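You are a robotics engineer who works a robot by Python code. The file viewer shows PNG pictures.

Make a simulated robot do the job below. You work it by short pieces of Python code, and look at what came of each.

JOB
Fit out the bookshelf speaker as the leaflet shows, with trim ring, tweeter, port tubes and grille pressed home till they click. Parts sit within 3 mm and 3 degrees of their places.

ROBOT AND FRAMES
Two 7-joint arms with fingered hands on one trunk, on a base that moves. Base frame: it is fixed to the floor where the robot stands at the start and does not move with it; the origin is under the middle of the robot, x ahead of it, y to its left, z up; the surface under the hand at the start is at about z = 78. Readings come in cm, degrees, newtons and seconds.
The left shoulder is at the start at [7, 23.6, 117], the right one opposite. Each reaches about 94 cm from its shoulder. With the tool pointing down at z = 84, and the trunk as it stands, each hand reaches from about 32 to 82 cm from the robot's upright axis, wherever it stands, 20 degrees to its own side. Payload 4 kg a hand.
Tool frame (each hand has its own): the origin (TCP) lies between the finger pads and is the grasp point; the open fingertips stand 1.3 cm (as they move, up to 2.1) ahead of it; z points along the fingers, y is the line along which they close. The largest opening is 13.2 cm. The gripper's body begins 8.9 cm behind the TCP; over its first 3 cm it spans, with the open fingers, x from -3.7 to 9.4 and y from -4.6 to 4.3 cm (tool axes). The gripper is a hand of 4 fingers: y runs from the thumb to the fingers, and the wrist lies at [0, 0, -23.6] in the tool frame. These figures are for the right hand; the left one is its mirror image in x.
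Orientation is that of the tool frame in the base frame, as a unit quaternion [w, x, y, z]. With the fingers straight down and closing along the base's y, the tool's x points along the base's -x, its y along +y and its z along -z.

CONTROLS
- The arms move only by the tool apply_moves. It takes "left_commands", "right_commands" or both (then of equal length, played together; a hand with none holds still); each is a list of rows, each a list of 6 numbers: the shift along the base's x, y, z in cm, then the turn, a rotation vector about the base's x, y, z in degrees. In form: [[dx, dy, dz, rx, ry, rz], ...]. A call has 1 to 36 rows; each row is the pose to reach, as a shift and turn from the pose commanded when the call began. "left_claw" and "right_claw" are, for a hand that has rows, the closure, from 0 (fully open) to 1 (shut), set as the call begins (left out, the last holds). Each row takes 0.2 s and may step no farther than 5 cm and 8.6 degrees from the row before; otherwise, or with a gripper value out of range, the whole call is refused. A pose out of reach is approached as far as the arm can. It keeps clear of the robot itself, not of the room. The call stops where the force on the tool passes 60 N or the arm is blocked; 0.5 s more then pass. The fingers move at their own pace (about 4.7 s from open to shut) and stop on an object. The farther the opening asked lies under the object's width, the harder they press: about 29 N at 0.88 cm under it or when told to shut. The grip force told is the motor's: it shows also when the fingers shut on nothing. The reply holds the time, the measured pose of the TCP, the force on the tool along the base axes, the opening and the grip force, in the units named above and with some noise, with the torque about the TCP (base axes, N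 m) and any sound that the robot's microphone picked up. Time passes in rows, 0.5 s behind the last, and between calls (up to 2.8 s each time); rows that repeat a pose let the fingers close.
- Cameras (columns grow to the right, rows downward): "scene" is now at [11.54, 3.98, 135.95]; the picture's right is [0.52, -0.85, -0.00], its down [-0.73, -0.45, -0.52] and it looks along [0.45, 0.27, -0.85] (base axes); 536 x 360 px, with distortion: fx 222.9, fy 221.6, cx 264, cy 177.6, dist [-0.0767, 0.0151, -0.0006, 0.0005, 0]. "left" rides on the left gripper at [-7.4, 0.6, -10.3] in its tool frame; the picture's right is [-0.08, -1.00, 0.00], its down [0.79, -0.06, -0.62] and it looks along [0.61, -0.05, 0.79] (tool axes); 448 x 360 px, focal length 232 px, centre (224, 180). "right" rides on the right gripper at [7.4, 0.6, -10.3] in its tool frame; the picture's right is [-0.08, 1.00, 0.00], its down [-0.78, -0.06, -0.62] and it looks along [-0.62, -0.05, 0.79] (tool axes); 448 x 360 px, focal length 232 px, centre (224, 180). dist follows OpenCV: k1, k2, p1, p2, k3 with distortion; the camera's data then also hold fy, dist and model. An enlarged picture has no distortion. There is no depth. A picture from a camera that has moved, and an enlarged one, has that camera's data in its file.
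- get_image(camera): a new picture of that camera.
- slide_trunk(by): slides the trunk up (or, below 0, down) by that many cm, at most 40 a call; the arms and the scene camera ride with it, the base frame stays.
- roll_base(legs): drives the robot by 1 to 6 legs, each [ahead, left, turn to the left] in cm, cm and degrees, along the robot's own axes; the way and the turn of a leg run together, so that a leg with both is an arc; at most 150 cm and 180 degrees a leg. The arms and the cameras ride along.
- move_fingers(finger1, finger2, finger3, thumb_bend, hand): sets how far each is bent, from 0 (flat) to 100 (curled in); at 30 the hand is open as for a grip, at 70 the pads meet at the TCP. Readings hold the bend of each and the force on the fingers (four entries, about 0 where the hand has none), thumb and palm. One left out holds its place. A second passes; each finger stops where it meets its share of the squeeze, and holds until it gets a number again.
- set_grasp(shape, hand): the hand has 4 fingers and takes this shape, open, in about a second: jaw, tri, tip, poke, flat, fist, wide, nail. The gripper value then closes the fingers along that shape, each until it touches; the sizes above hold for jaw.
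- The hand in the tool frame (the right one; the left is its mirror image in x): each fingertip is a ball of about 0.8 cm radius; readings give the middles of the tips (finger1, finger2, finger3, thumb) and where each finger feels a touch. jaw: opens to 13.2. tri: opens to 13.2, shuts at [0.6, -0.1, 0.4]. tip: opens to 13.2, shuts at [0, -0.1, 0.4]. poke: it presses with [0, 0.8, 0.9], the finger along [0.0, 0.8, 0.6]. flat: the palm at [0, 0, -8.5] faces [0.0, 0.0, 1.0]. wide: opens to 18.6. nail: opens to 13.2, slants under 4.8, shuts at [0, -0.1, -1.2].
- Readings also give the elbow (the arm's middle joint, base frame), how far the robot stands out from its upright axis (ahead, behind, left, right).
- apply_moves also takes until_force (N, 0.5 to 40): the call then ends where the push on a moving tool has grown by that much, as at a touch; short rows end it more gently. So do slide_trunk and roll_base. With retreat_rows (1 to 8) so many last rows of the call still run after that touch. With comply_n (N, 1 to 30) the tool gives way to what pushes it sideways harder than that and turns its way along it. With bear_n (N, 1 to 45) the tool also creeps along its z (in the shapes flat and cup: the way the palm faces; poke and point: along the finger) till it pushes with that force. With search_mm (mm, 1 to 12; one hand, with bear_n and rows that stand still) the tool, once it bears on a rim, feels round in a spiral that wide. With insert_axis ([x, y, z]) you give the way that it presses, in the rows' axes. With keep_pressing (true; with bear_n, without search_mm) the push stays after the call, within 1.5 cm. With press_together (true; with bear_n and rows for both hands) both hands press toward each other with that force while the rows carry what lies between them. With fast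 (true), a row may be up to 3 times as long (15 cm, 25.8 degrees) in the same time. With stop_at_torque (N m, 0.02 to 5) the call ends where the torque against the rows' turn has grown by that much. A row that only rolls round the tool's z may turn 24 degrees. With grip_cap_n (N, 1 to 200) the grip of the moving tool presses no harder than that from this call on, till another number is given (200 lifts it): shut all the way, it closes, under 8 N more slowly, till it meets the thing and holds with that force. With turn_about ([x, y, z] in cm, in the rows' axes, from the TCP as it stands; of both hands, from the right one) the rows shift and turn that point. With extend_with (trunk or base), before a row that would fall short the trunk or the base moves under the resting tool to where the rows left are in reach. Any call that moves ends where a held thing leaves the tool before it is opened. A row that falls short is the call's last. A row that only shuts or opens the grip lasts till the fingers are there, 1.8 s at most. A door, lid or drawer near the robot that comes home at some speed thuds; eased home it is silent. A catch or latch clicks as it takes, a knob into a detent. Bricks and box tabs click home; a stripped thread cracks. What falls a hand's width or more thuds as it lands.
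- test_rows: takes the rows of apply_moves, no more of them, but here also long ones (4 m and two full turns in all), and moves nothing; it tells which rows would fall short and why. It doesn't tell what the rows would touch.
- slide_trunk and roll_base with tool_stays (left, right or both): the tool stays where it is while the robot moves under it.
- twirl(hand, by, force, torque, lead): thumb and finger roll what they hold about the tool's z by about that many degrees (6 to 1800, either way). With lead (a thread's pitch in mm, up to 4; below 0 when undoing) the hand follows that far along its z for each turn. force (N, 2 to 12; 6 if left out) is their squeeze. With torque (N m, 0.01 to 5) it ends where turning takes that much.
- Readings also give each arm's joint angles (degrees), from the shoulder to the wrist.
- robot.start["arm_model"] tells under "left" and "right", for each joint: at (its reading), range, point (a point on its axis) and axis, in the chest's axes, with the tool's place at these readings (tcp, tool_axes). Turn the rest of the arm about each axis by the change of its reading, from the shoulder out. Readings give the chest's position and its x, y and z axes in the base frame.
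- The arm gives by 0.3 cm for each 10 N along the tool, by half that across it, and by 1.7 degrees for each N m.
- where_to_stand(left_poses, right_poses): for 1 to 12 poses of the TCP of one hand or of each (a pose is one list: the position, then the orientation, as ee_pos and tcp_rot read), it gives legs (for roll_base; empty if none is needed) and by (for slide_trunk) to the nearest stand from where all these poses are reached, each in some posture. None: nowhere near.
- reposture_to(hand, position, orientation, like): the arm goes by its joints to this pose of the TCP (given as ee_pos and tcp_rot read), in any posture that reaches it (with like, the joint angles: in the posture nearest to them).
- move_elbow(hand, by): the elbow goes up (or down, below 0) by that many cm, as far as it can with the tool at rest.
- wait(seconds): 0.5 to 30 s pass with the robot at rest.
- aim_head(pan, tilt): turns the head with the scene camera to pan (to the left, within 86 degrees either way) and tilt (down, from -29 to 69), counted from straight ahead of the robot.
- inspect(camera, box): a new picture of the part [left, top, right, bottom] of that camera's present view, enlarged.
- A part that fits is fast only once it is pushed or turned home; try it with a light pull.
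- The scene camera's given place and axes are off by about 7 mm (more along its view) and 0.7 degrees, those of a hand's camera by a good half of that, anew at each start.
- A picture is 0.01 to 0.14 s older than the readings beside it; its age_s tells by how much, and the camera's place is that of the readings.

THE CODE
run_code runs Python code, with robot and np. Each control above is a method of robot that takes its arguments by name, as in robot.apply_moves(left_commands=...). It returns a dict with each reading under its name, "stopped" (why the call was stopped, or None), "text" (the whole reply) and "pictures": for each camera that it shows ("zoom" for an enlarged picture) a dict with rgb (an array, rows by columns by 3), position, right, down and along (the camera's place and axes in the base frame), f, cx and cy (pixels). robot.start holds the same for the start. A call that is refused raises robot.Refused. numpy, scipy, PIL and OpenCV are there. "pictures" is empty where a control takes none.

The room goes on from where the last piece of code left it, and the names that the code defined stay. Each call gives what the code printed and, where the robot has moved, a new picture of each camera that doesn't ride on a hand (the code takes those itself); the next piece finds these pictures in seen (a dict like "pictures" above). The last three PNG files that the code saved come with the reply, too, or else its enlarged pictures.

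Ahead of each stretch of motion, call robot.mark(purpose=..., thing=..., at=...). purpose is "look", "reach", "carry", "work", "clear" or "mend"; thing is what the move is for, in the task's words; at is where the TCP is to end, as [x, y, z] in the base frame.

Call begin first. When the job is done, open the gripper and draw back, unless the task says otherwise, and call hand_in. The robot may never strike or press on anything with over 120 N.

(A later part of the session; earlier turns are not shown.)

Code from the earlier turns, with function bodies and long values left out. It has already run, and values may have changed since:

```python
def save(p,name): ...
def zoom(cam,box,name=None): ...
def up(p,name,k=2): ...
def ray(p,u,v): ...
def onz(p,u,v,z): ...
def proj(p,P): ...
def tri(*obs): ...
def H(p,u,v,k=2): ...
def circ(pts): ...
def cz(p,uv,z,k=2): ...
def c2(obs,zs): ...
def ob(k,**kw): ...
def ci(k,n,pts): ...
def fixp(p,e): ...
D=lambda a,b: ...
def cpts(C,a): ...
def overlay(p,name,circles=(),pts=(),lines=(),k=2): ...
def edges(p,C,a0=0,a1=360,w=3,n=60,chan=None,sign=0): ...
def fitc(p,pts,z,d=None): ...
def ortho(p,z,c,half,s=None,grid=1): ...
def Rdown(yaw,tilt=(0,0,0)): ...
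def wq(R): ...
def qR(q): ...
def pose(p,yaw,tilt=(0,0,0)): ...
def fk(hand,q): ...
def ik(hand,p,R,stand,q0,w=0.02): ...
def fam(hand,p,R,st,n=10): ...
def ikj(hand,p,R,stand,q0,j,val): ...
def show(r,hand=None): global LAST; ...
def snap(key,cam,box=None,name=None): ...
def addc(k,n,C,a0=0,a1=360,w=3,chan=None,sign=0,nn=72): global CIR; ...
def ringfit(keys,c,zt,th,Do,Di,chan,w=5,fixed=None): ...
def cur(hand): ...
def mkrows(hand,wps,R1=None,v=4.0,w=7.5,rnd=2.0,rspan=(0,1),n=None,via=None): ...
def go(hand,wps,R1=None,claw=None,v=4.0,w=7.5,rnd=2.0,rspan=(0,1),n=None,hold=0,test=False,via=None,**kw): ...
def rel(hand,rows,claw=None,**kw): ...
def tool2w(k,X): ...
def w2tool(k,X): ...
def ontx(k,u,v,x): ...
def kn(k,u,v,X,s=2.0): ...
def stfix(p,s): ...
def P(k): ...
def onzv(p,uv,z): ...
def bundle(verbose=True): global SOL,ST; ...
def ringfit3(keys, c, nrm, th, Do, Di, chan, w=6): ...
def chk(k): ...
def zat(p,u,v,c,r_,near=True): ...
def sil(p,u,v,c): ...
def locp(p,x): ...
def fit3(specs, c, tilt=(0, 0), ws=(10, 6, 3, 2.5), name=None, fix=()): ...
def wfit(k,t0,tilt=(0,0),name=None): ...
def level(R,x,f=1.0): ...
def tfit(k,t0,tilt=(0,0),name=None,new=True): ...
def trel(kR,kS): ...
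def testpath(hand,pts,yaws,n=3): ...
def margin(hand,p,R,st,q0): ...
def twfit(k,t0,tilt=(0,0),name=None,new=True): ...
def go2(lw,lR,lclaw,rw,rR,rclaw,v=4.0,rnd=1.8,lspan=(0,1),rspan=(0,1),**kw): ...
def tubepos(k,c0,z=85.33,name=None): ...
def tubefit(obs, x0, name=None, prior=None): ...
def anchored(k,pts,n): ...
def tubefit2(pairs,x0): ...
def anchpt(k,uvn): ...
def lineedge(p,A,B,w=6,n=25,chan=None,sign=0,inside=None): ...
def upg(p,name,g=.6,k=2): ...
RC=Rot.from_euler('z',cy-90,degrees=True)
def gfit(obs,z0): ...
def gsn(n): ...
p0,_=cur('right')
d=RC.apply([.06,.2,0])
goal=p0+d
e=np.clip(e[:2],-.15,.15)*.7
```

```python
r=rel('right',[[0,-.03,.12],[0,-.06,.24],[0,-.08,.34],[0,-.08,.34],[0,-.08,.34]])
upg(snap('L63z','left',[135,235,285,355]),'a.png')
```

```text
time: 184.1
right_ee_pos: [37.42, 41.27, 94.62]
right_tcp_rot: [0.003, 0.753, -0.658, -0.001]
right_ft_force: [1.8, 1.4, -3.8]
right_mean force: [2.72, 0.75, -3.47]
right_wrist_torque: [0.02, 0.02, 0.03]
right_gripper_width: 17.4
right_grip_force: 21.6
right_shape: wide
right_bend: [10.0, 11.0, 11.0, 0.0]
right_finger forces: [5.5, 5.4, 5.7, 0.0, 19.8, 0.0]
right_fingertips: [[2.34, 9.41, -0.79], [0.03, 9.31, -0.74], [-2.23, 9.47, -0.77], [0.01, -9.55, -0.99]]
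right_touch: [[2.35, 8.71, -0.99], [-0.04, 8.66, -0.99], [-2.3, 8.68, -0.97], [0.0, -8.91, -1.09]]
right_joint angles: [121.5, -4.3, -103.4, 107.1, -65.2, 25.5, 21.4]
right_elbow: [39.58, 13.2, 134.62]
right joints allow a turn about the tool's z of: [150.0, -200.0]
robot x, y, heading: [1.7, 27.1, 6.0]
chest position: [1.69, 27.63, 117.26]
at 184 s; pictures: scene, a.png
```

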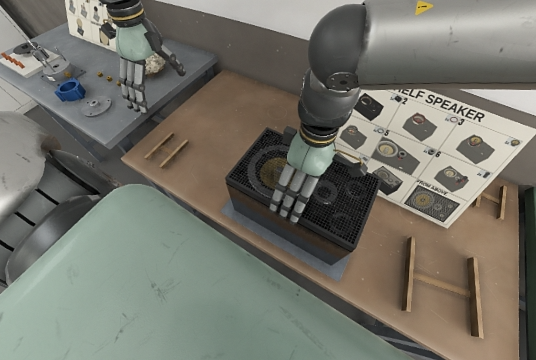

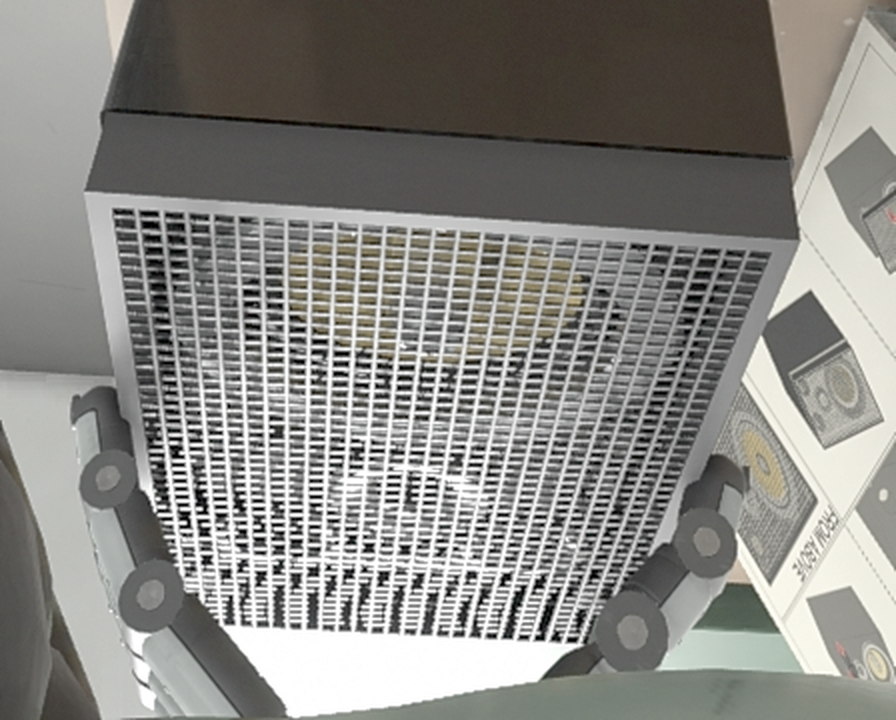

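```python
robot.mark(purpose='clear',thing='grille',at=[42,8,108])
r=rel('right',[[0,0,0]],claw=0,grip_cap_n=200)
p,R=cur('right');r=go('right',[p+[0,0,9],[42,8,108]],rnd=2.5)
upg(snap('fin','scene',[205,112,400,275]),'a.png',.7);upg(snap('Lfin','left',[135,225,285,345]),'b.png');upg(snap('Rfin','right',[130,190,340,359]),'c.png',.7)
```

```text
time: 185.4
right_ee_pos: [37.14, 41.12, 94.65]
right_tcp_rot: [0.003, 0.753, -0.658, -0.001]
right_ft_force: [-0.3, -0.1, 0.2]
right_mean force: [1.21, 0.55, -1.25]
right_wrist_torque: [-0.01, 0.0, 0.0]
right_gripper_width: 18.59
right_grip_force: 0.0
right_shape: wide
right_bend: [3.0, 2.0, 3.0, 0.0]
right_finger forces: [0.1, 0.0, 0.0, 0.0, 0.0, 0.0]
right_fingertips: [[2.28, 10.14, -1.21], [0.03, 10.18, -1.38], [-2.24, 10.09, -1.13], [0.02, -10.12, -1.54]]
right_joint angles: [121.5, -4.3, -103.3, 107.1, -65.2, 25.6, 21.4]
right_elbow: [39.43, 13.44, 134.52]
right joints allow a turn about the tool's z of: [150.0, -200.0]
robot x, y, heading: [1.69, 27.09, 5.9]
chest position: [1.58, 27.57, 117.28]
time: 188.6
right_ee_pos: [42.13, 7.78, 108.08]
right_tcp_rot: [0.002, 0.753, -0.658, -0.002]
right_ft_force: [0.3, 0.2, -0.4]
right_wrist_torque: [-0.01, -0.01, -0.02]
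right_gripper_width: 18.52
right_grip_force: 0.2
right_shape: wide
right_bend: [3.0, 2.0, 3.0, 0.0]
right_finger forces: [0.0, 0.1, 0.1, 0.1, 0.1, 0.0]
right_fingertips: [[2.31, 10.09, -1.17], [0.03, 10.18, -1.38], [-2.24, 10.09, -1.13], [0.02, -10.12, -1.54]]
right_joint angles: [153.9, 46.4, -123.6, 129.0, -77.7, 42.3, -17.6]
right_elbow: [25.68, -17.25, 139.9]
right joints allow a turn about the tool's z of: [190.0, -150.0]
robot x, y, heading: [1.69, 27.09, 5.9]
chest position: [1.59, 27.47, 117.37]
at 189 s; pictures: scene, a.png, b.png, c.png
```

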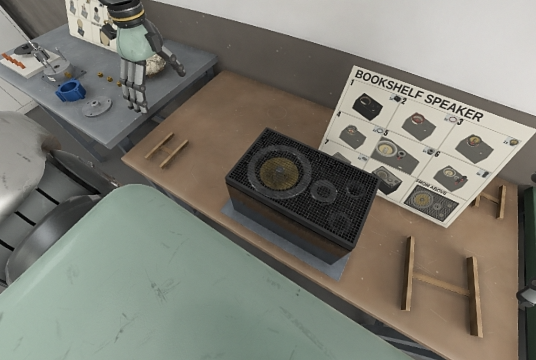

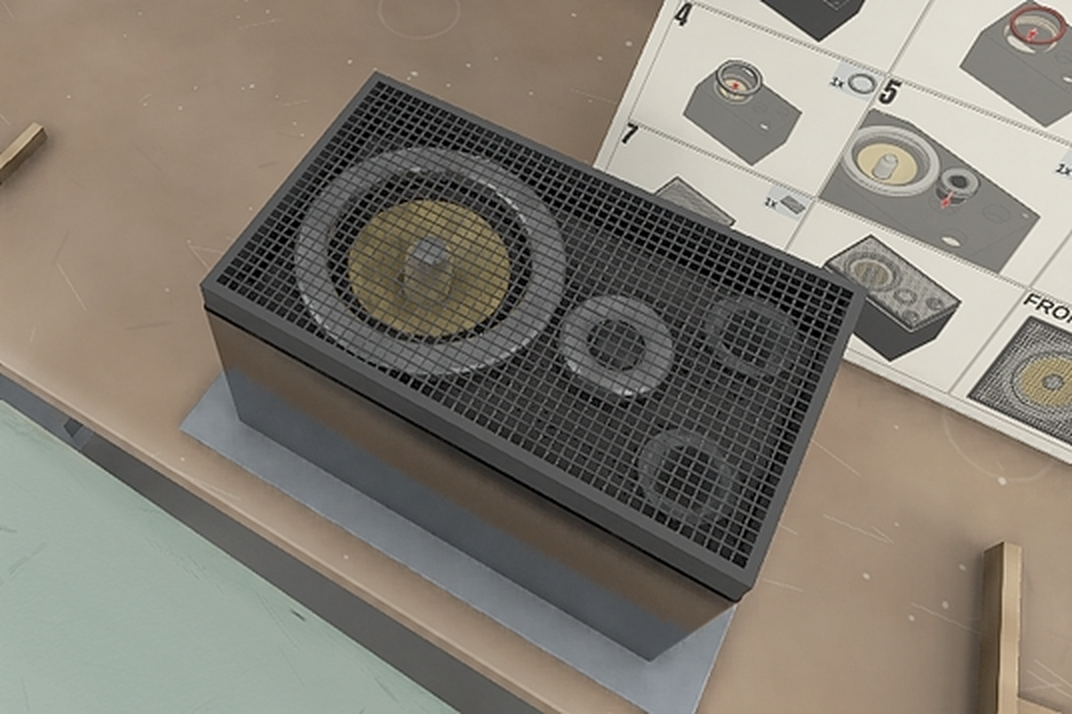

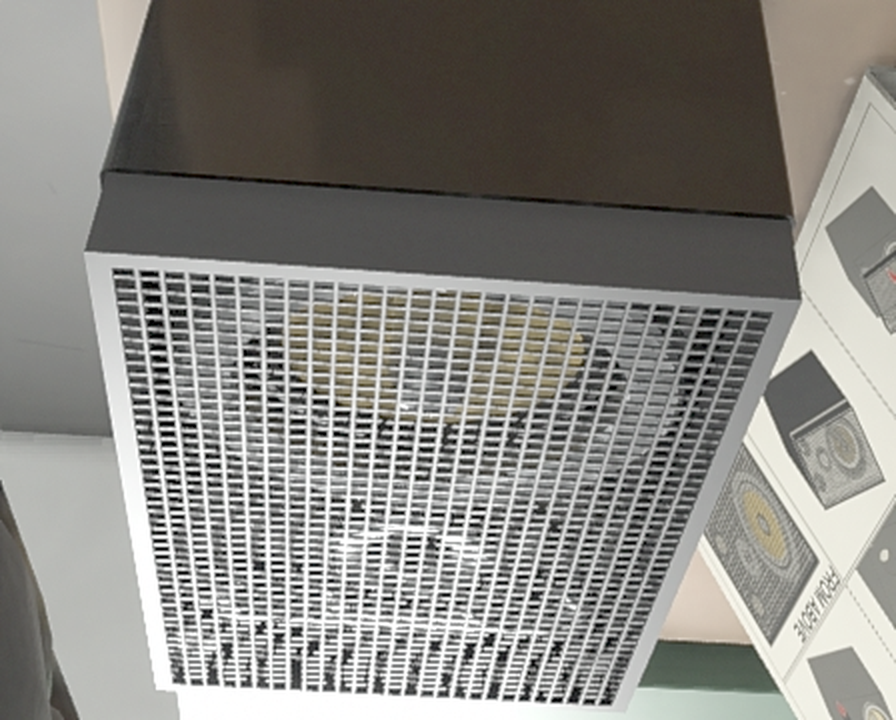

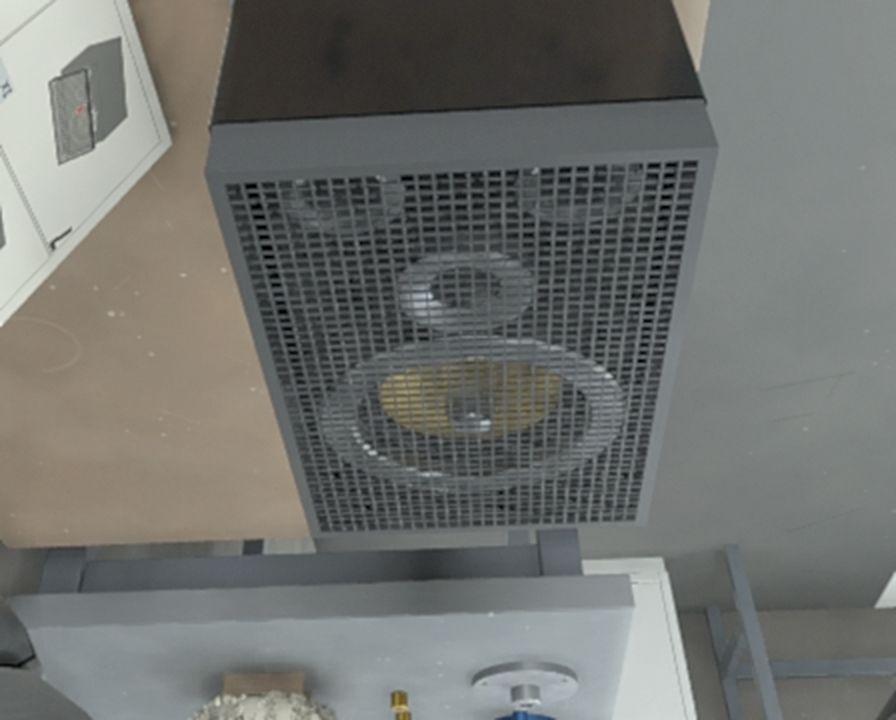

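Request:
hand_in()

```text
Handed in.
```

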